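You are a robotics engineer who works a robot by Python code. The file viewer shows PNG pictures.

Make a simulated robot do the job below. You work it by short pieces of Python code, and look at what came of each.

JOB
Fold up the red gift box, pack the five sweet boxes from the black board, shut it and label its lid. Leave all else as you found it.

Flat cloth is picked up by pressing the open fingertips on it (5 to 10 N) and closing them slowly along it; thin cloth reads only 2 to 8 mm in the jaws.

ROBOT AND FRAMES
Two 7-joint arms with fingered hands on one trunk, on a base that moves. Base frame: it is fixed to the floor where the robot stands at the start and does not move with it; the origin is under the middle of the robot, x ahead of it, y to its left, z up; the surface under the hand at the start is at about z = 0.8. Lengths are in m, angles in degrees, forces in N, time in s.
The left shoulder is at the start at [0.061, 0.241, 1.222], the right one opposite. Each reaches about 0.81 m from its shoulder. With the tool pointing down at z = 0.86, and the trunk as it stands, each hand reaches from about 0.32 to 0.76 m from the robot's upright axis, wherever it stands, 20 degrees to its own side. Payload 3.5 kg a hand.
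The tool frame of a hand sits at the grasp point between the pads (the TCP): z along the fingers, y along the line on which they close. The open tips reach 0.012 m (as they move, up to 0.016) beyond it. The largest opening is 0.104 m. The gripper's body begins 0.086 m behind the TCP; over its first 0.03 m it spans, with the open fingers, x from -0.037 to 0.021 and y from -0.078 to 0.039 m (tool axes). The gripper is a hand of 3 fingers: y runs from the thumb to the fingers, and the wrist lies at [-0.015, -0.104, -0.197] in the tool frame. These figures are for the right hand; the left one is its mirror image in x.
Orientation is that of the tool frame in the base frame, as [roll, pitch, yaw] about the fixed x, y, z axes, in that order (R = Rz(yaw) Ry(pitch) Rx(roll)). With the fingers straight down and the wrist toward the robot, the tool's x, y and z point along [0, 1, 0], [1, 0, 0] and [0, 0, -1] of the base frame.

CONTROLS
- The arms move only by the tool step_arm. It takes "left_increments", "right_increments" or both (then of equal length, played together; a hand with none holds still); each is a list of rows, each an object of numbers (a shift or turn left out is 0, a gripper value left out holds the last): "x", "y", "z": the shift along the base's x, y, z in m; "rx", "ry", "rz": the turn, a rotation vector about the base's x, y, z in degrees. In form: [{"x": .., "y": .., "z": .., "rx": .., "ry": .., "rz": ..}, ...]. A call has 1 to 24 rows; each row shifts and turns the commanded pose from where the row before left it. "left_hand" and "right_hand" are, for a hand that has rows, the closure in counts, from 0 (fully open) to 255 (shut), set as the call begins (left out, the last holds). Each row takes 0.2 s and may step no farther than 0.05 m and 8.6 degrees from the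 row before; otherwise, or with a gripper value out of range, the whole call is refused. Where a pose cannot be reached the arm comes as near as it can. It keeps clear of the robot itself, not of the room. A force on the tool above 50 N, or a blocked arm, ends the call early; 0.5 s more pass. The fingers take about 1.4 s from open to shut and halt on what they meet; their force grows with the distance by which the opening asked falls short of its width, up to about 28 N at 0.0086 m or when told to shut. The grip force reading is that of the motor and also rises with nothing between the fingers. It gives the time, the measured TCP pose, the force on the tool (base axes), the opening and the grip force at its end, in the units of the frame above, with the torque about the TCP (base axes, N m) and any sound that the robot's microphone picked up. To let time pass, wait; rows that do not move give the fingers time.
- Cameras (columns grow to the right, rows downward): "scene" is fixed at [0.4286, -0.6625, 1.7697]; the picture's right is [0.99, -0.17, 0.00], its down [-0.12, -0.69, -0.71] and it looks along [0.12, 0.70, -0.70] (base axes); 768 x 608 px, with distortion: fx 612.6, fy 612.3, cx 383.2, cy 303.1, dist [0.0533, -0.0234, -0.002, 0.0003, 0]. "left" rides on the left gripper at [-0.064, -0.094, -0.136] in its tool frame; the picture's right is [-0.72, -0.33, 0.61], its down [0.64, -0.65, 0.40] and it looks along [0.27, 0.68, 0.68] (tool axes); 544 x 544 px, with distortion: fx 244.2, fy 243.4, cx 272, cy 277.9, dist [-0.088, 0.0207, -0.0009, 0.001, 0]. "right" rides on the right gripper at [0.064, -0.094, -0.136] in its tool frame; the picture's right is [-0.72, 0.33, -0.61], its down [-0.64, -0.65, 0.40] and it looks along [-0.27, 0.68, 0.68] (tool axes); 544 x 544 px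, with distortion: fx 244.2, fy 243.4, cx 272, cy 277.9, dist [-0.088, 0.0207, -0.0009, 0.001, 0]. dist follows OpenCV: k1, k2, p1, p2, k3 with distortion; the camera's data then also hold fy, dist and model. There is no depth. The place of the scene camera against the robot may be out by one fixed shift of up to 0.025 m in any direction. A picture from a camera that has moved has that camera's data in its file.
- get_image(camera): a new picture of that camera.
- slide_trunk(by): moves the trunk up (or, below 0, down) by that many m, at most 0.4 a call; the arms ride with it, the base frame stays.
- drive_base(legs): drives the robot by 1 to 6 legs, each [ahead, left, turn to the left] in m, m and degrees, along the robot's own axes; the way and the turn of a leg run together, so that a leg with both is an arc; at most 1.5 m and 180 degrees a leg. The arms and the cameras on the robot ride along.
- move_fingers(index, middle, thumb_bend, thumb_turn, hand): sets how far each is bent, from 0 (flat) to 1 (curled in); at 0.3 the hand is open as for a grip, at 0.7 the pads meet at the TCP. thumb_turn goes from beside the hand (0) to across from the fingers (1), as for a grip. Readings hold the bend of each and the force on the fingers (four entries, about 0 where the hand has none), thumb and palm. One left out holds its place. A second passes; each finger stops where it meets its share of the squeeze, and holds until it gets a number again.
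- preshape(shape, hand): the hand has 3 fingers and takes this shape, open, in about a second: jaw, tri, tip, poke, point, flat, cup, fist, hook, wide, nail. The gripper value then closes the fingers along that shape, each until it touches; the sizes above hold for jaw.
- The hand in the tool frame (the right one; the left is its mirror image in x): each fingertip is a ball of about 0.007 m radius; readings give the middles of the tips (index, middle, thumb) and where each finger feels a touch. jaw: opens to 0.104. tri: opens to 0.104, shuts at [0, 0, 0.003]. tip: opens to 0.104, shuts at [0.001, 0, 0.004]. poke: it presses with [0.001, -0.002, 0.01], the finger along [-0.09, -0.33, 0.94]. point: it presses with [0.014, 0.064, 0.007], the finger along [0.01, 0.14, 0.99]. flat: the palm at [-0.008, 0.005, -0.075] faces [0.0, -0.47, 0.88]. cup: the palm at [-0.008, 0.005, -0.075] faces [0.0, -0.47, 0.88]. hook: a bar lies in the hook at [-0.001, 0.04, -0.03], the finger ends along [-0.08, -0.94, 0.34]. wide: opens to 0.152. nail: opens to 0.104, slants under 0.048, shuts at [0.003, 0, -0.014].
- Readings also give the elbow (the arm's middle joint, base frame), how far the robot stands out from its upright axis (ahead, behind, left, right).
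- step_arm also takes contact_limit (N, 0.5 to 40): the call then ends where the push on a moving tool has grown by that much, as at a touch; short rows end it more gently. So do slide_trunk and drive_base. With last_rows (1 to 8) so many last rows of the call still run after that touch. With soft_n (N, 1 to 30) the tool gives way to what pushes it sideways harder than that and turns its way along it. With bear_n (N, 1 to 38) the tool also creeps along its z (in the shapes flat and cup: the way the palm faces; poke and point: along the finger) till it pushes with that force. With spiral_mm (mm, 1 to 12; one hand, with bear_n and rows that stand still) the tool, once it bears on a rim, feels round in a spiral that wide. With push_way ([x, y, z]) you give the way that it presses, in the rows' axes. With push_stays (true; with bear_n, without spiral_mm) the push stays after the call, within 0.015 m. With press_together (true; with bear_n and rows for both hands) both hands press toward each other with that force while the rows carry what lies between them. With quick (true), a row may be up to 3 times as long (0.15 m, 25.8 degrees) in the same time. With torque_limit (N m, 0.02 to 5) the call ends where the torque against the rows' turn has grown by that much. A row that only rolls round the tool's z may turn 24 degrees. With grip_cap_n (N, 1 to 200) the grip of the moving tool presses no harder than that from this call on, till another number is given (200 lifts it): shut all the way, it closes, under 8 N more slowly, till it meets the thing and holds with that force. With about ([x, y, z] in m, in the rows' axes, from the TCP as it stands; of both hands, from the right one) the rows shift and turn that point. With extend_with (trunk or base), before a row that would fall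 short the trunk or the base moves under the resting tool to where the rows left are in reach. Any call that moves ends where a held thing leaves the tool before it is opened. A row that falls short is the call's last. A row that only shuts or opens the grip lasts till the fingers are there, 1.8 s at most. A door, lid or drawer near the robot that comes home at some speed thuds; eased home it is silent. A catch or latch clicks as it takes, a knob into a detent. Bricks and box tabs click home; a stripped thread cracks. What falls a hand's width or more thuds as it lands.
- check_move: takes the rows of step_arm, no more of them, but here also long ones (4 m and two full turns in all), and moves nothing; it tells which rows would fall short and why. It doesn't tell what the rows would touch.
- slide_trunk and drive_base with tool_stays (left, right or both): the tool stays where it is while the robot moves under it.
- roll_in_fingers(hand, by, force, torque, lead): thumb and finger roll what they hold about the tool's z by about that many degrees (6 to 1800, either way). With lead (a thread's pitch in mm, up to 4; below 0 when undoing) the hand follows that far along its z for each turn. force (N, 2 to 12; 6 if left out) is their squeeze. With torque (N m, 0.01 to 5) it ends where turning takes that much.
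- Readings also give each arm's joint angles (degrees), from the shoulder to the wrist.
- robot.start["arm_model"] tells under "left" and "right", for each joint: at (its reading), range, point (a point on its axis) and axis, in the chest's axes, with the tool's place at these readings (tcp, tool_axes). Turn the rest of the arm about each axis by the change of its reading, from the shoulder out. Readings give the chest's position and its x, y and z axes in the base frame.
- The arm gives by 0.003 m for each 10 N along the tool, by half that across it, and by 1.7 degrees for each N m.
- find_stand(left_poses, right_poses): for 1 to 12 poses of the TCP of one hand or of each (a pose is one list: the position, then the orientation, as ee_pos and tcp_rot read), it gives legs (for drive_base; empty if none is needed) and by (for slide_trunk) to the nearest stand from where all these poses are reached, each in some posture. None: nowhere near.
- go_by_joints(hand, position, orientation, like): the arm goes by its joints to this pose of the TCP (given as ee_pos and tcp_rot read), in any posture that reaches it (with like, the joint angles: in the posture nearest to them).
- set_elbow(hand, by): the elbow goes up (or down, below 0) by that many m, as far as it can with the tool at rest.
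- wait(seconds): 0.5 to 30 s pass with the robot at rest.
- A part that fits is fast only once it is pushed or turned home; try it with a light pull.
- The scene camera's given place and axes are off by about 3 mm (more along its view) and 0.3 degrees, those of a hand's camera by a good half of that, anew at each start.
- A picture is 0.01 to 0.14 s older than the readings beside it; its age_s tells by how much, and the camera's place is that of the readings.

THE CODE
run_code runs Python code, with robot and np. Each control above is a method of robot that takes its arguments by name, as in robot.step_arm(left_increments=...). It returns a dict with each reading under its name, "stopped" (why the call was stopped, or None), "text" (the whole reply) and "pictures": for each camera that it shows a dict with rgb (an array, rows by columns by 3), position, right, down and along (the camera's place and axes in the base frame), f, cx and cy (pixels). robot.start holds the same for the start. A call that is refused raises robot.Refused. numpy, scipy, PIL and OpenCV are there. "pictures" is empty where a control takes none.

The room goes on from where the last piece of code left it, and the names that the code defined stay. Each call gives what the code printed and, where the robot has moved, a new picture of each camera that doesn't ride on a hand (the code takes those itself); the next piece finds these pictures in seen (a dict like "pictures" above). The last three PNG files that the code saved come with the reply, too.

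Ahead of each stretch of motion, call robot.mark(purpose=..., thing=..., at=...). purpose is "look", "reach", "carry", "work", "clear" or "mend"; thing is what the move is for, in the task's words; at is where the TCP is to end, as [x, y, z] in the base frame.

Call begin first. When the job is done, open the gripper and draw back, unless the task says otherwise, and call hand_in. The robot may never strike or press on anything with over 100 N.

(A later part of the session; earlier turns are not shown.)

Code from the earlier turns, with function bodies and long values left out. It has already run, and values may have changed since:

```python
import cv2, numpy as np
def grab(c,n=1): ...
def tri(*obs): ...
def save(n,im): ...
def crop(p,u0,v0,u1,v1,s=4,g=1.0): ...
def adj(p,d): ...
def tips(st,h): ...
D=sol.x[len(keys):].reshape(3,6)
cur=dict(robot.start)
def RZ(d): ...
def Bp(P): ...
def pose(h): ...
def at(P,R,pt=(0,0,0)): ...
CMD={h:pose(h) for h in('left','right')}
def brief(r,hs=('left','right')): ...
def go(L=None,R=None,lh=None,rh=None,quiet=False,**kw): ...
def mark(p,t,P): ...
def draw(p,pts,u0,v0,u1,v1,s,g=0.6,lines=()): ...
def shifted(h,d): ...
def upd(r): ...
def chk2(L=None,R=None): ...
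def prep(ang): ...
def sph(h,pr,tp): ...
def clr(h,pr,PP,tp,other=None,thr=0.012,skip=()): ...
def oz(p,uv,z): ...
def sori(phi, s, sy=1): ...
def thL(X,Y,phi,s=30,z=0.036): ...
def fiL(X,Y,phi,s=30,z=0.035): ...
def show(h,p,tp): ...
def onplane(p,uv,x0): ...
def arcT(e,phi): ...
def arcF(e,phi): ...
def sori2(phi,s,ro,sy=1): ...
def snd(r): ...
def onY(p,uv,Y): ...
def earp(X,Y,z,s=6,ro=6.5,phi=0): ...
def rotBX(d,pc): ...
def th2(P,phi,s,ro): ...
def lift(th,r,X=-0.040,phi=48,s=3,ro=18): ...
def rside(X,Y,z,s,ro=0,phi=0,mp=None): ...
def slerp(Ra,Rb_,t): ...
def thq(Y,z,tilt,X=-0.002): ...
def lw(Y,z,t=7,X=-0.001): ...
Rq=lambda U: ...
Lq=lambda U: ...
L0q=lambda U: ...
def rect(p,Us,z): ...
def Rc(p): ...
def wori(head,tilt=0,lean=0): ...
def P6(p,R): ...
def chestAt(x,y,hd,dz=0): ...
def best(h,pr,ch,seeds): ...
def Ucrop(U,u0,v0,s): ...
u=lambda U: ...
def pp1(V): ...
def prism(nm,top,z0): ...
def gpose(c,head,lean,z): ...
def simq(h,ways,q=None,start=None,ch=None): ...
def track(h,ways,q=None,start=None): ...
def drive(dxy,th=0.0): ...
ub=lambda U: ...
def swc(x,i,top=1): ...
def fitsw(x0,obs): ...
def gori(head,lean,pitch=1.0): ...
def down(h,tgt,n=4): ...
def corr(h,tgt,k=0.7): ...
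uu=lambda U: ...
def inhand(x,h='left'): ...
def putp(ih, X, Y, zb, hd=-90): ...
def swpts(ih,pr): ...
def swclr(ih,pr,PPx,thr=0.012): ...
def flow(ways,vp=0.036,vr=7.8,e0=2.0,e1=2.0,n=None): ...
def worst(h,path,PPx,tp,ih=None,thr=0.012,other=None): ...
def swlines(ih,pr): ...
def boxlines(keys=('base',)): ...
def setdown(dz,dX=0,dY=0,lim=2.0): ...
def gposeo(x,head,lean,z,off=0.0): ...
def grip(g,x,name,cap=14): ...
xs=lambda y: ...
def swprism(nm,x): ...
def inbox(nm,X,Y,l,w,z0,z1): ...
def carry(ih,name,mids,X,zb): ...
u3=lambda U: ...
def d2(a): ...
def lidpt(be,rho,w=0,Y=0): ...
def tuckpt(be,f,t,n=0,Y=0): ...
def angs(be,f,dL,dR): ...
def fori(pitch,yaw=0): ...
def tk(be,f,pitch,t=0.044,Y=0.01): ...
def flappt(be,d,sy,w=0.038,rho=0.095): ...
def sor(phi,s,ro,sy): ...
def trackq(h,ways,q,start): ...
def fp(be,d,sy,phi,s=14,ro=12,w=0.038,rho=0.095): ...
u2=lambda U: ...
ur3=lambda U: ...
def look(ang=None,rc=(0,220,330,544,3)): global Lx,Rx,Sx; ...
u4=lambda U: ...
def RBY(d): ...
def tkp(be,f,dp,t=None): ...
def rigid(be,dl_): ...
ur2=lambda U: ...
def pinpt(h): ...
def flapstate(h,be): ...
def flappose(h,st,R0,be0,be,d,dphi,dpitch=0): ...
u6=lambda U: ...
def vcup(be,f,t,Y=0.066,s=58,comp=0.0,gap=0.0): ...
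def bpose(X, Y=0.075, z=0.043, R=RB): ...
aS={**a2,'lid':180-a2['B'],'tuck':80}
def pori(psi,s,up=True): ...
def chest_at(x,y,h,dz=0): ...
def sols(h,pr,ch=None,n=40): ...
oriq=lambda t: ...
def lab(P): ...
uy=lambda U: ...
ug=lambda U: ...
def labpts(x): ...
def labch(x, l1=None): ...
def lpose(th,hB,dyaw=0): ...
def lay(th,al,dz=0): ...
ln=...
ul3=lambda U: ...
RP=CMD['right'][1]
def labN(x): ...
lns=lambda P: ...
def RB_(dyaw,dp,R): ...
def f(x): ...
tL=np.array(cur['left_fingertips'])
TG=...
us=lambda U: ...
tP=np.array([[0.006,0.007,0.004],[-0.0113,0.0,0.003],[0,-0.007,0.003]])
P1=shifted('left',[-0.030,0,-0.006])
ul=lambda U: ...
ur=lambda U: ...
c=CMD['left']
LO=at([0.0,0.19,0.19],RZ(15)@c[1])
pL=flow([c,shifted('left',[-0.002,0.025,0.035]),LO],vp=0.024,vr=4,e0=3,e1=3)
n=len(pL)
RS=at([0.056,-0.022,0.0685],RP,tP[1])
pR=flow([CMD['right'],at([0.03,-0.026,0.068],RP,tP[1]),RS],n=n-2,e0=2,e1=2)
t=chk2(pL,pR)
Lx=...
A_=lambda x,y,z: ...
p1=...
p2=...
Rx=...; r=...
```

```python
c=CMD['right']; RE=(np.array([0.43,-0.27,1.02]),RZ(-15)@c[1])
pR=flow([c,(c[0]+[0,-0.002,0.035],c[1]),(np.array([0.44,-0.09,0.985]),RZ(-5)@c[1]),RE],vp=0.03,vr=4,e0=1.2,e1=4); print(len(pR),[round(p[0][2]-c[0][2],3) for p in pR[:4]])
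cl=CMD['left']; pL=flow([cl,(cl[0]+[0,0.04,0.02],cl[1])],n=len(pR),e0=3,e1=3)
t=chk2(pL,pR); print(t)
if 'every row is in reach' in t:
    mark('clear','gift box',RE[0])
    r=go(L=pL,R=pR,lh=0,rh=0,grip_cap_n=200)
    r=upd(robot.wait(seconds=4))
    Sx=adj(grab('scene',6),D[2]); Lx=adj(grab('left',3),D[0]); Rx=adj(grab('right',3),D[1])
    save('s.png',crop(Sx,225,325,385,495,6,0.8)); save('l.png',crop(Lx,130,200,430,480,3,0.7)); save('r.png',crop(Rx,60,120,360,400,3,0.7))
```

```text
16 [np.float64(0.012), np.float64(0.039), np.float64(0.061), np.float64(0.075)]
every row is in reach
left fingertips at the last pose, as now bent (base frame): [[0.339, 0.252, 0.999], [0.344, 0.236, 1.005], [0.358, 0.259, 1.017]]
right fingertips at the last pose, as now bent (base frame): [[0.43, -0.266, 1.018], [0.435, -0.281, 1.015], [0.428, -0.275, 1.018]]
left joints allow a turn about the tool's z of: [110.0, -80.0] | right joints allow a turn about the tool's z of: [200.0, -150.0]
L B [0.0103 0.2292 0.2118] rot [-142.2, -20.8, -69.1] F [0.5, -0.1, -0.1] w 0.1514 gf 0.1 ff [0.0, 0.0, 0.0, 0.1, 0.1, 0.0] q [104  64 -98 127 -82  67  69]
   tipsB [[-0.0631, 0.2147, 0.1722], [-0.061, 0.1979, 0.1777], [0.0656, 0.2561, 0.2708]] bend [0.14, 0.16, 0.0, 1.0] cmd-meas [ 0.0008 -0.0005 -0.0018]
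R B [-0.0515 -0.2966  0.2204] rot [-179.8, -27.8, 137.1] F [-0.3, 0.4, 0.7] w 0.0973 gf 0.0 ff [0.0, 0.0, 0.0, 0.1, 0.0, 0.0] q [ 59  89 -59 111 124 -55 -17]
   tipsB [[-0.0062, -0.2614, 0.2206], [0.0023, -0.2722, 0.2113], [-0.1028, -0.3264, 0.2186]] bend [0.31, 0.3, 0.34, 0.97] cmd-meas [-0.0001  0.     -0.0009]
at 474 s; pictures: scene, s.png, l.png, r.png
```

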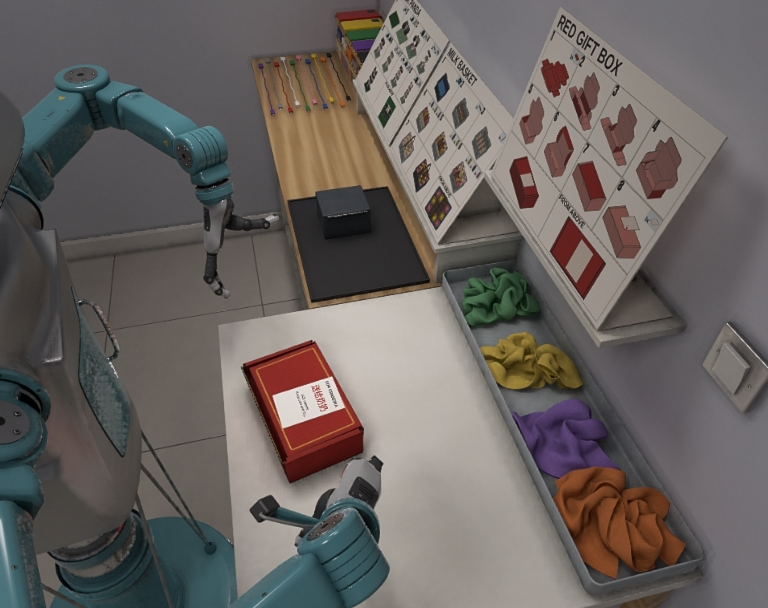

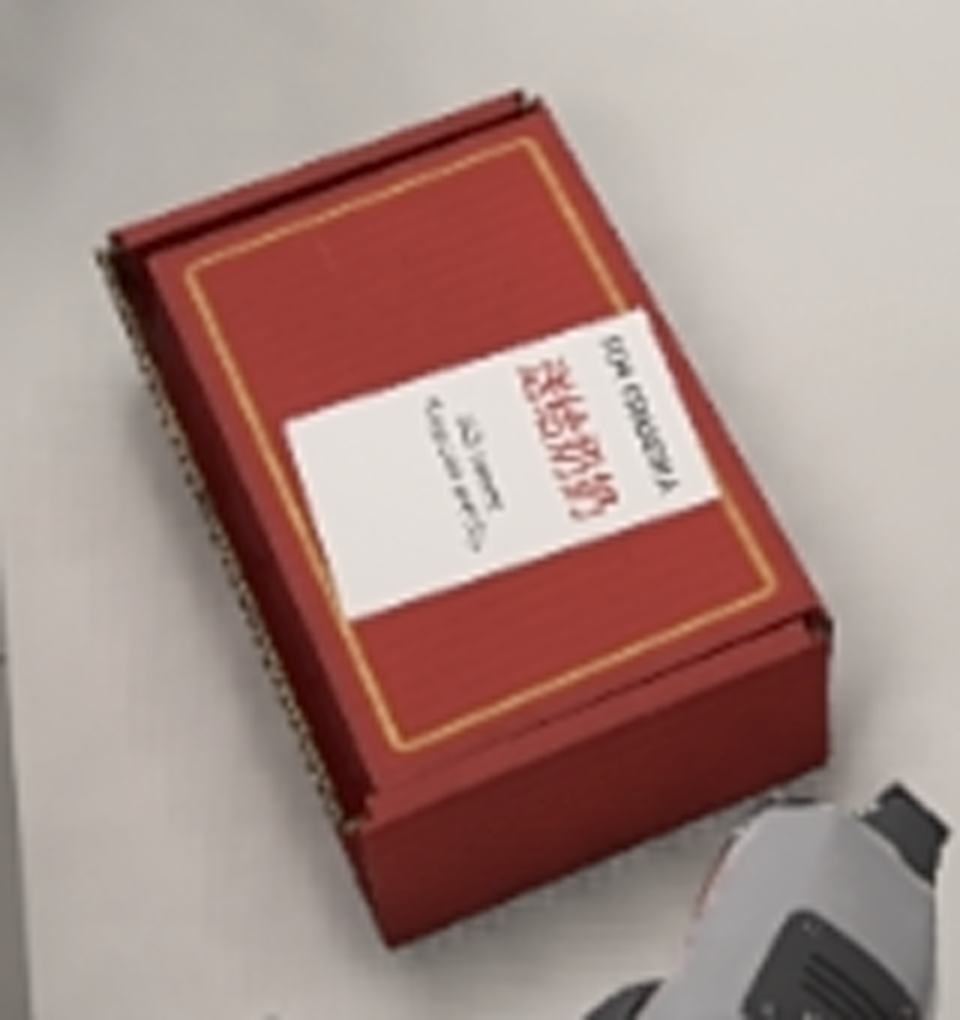

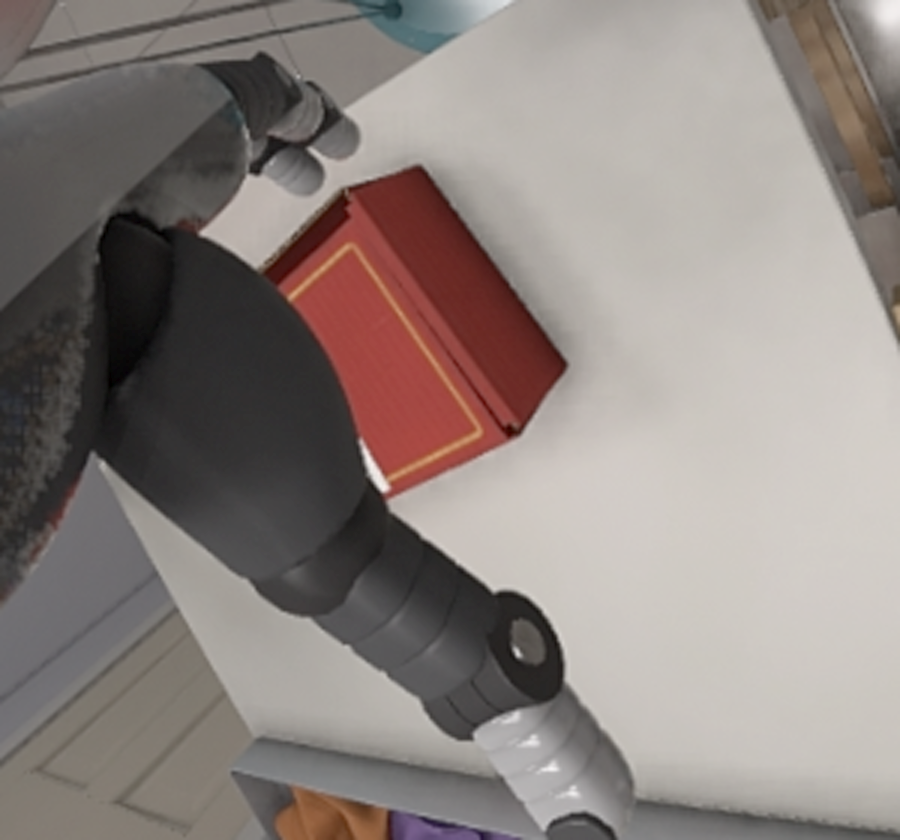

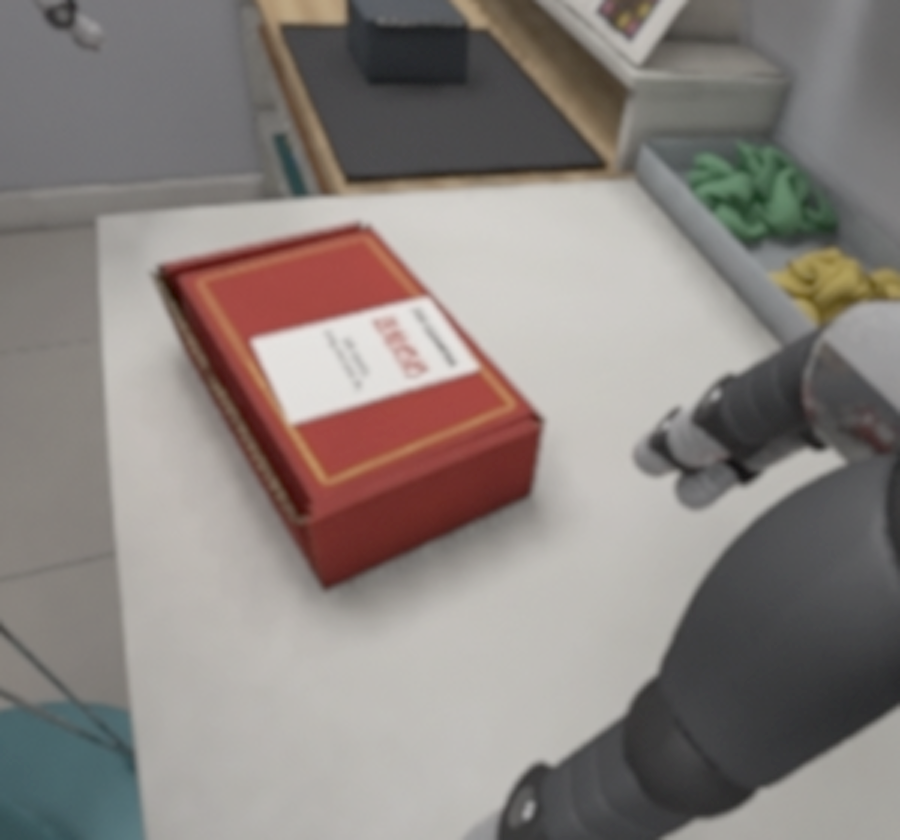

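```python
us=lambda U:Ucrop(U,225,325,6); ul=lambda U:Ucrop(U,130,200,3); ur=lambda U:Ucrop(U,60,120,3)
for nm,ob in [('gold FL',[(Sx,us((187,272))),(Lx,ul((353,243))),(Rx,ur((196,282)))]),('gold BL',[(Sx,us((528,138))),(Lx,ul((482,433))),(Rx,ur((368,236)))]),('gold FR',[(Sx,us((402,750))),(Rx,ur((326,482)))]),('gold BR',[(Sx,us((773,586))),(Rx,ur((515,405)))]),
  ('lab FL',[(Sx,us((284,421))),(Rx,ur((250,339)))]),('lab FR',[(Sx,us((351,619))),(Rx,ur((293,423)))]),('lab BL',[(Sx,us((641,307))),(Rx,ur((428,297)))]),('lab BR',[(Sx,us((719,497))),(Rx,ur((478,370)))])]:
    X,res=tri(*ob); print(nm,Bp(X).round(4),np.abs(res).max())
s0=robot.start['pictures']['scene']['rgb']; s1=Sx['rgb']
d=np.abs(cv2.GaussianBlur(s0,(3,3),0).astype(int)-cv2.GaussianBlur(s1,(3,3),0).astype(int)).max(2)
save('cmp.png',np.vstack([np.hstack([s0,s1]),np.hstack([np.dstack([np.clip(d*4,0,255).astype(np.uint8)]*3),np.zeros_like(s1)])]))
```

```text
gold FL [-0.0504  0.097   0.0631] 0.7
gold BL [0.0659 0.0972 0.0687] 1.5
gold FR [-0.0514 -0.108   0.0784] 0.4
gold BR [ 0.0624 -0.104   0.0782] 0.4
lab FL [-0.0433  0.0187  0.0726] 0.7
lab FR [-0.0488 -0.0585  0.0744] 0.8
lab BL [0.0684 0.0091 0.076 ] 0.5
lab BR [ 0.0618 -0.0653  0.074 ] 0.2
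at 474 s; pictures: cmp.png
```

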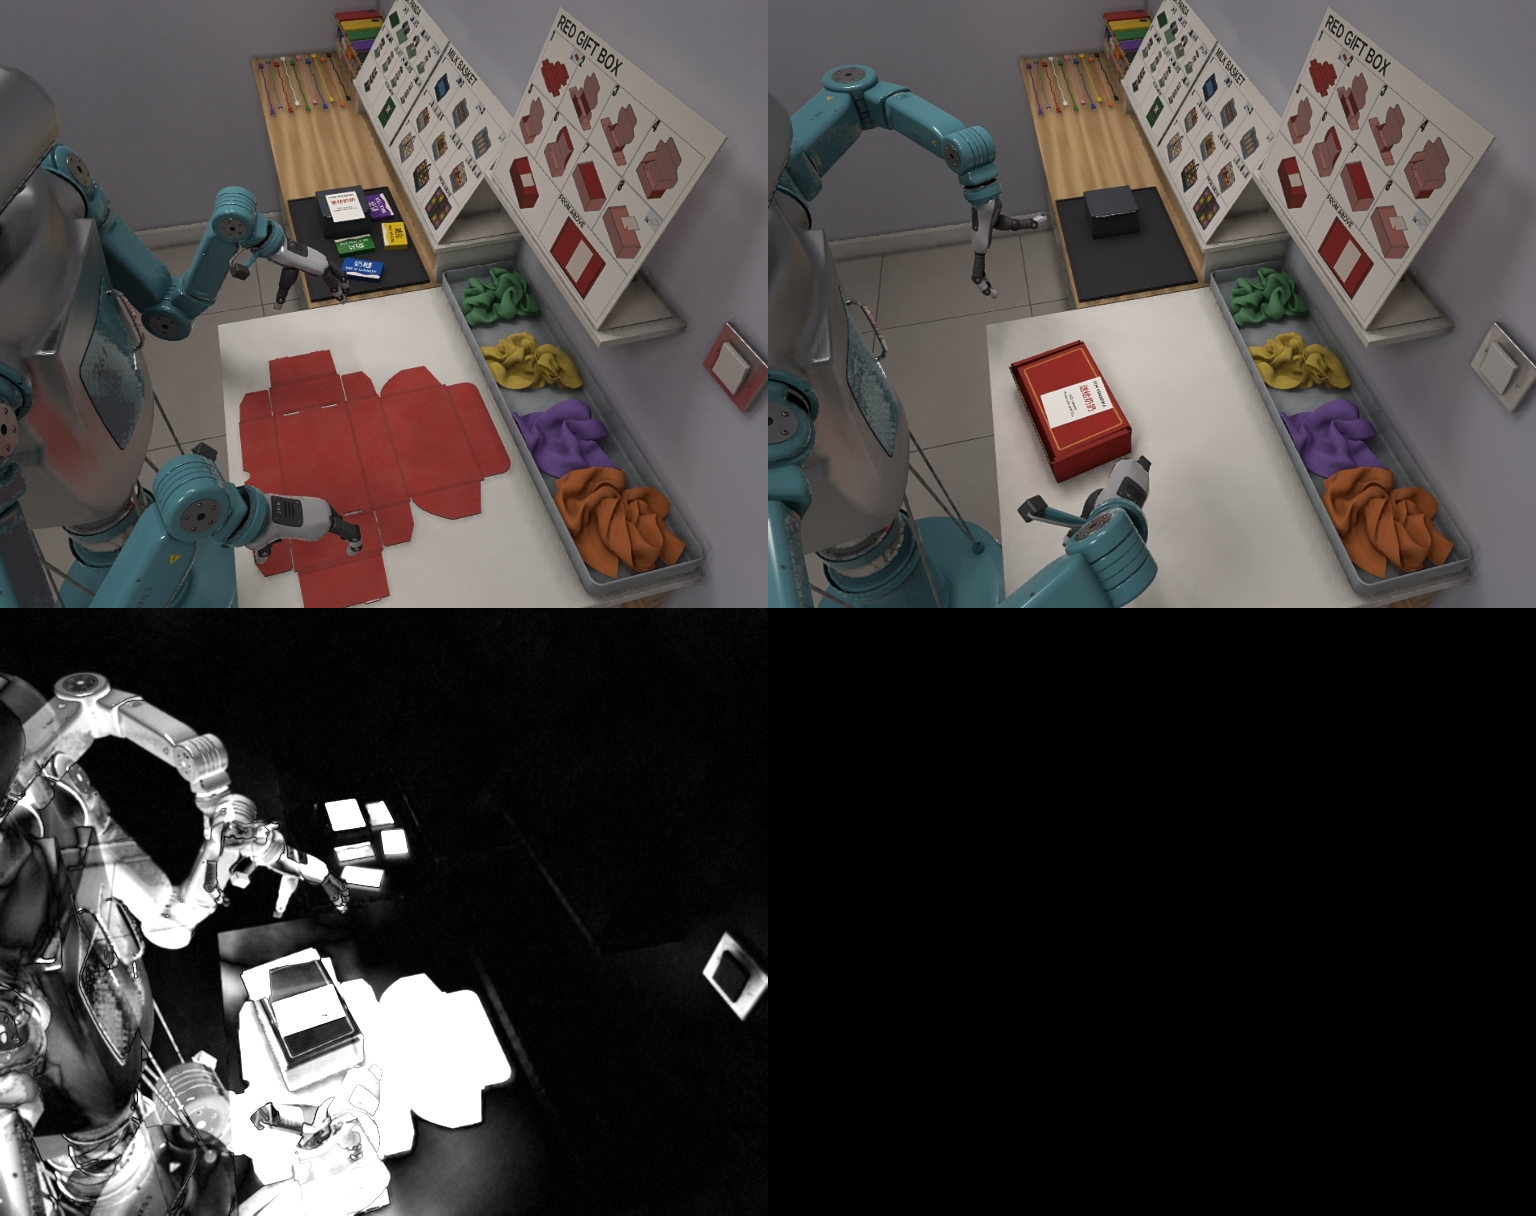

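Request:
hand_in()

```text
Handed in.
```

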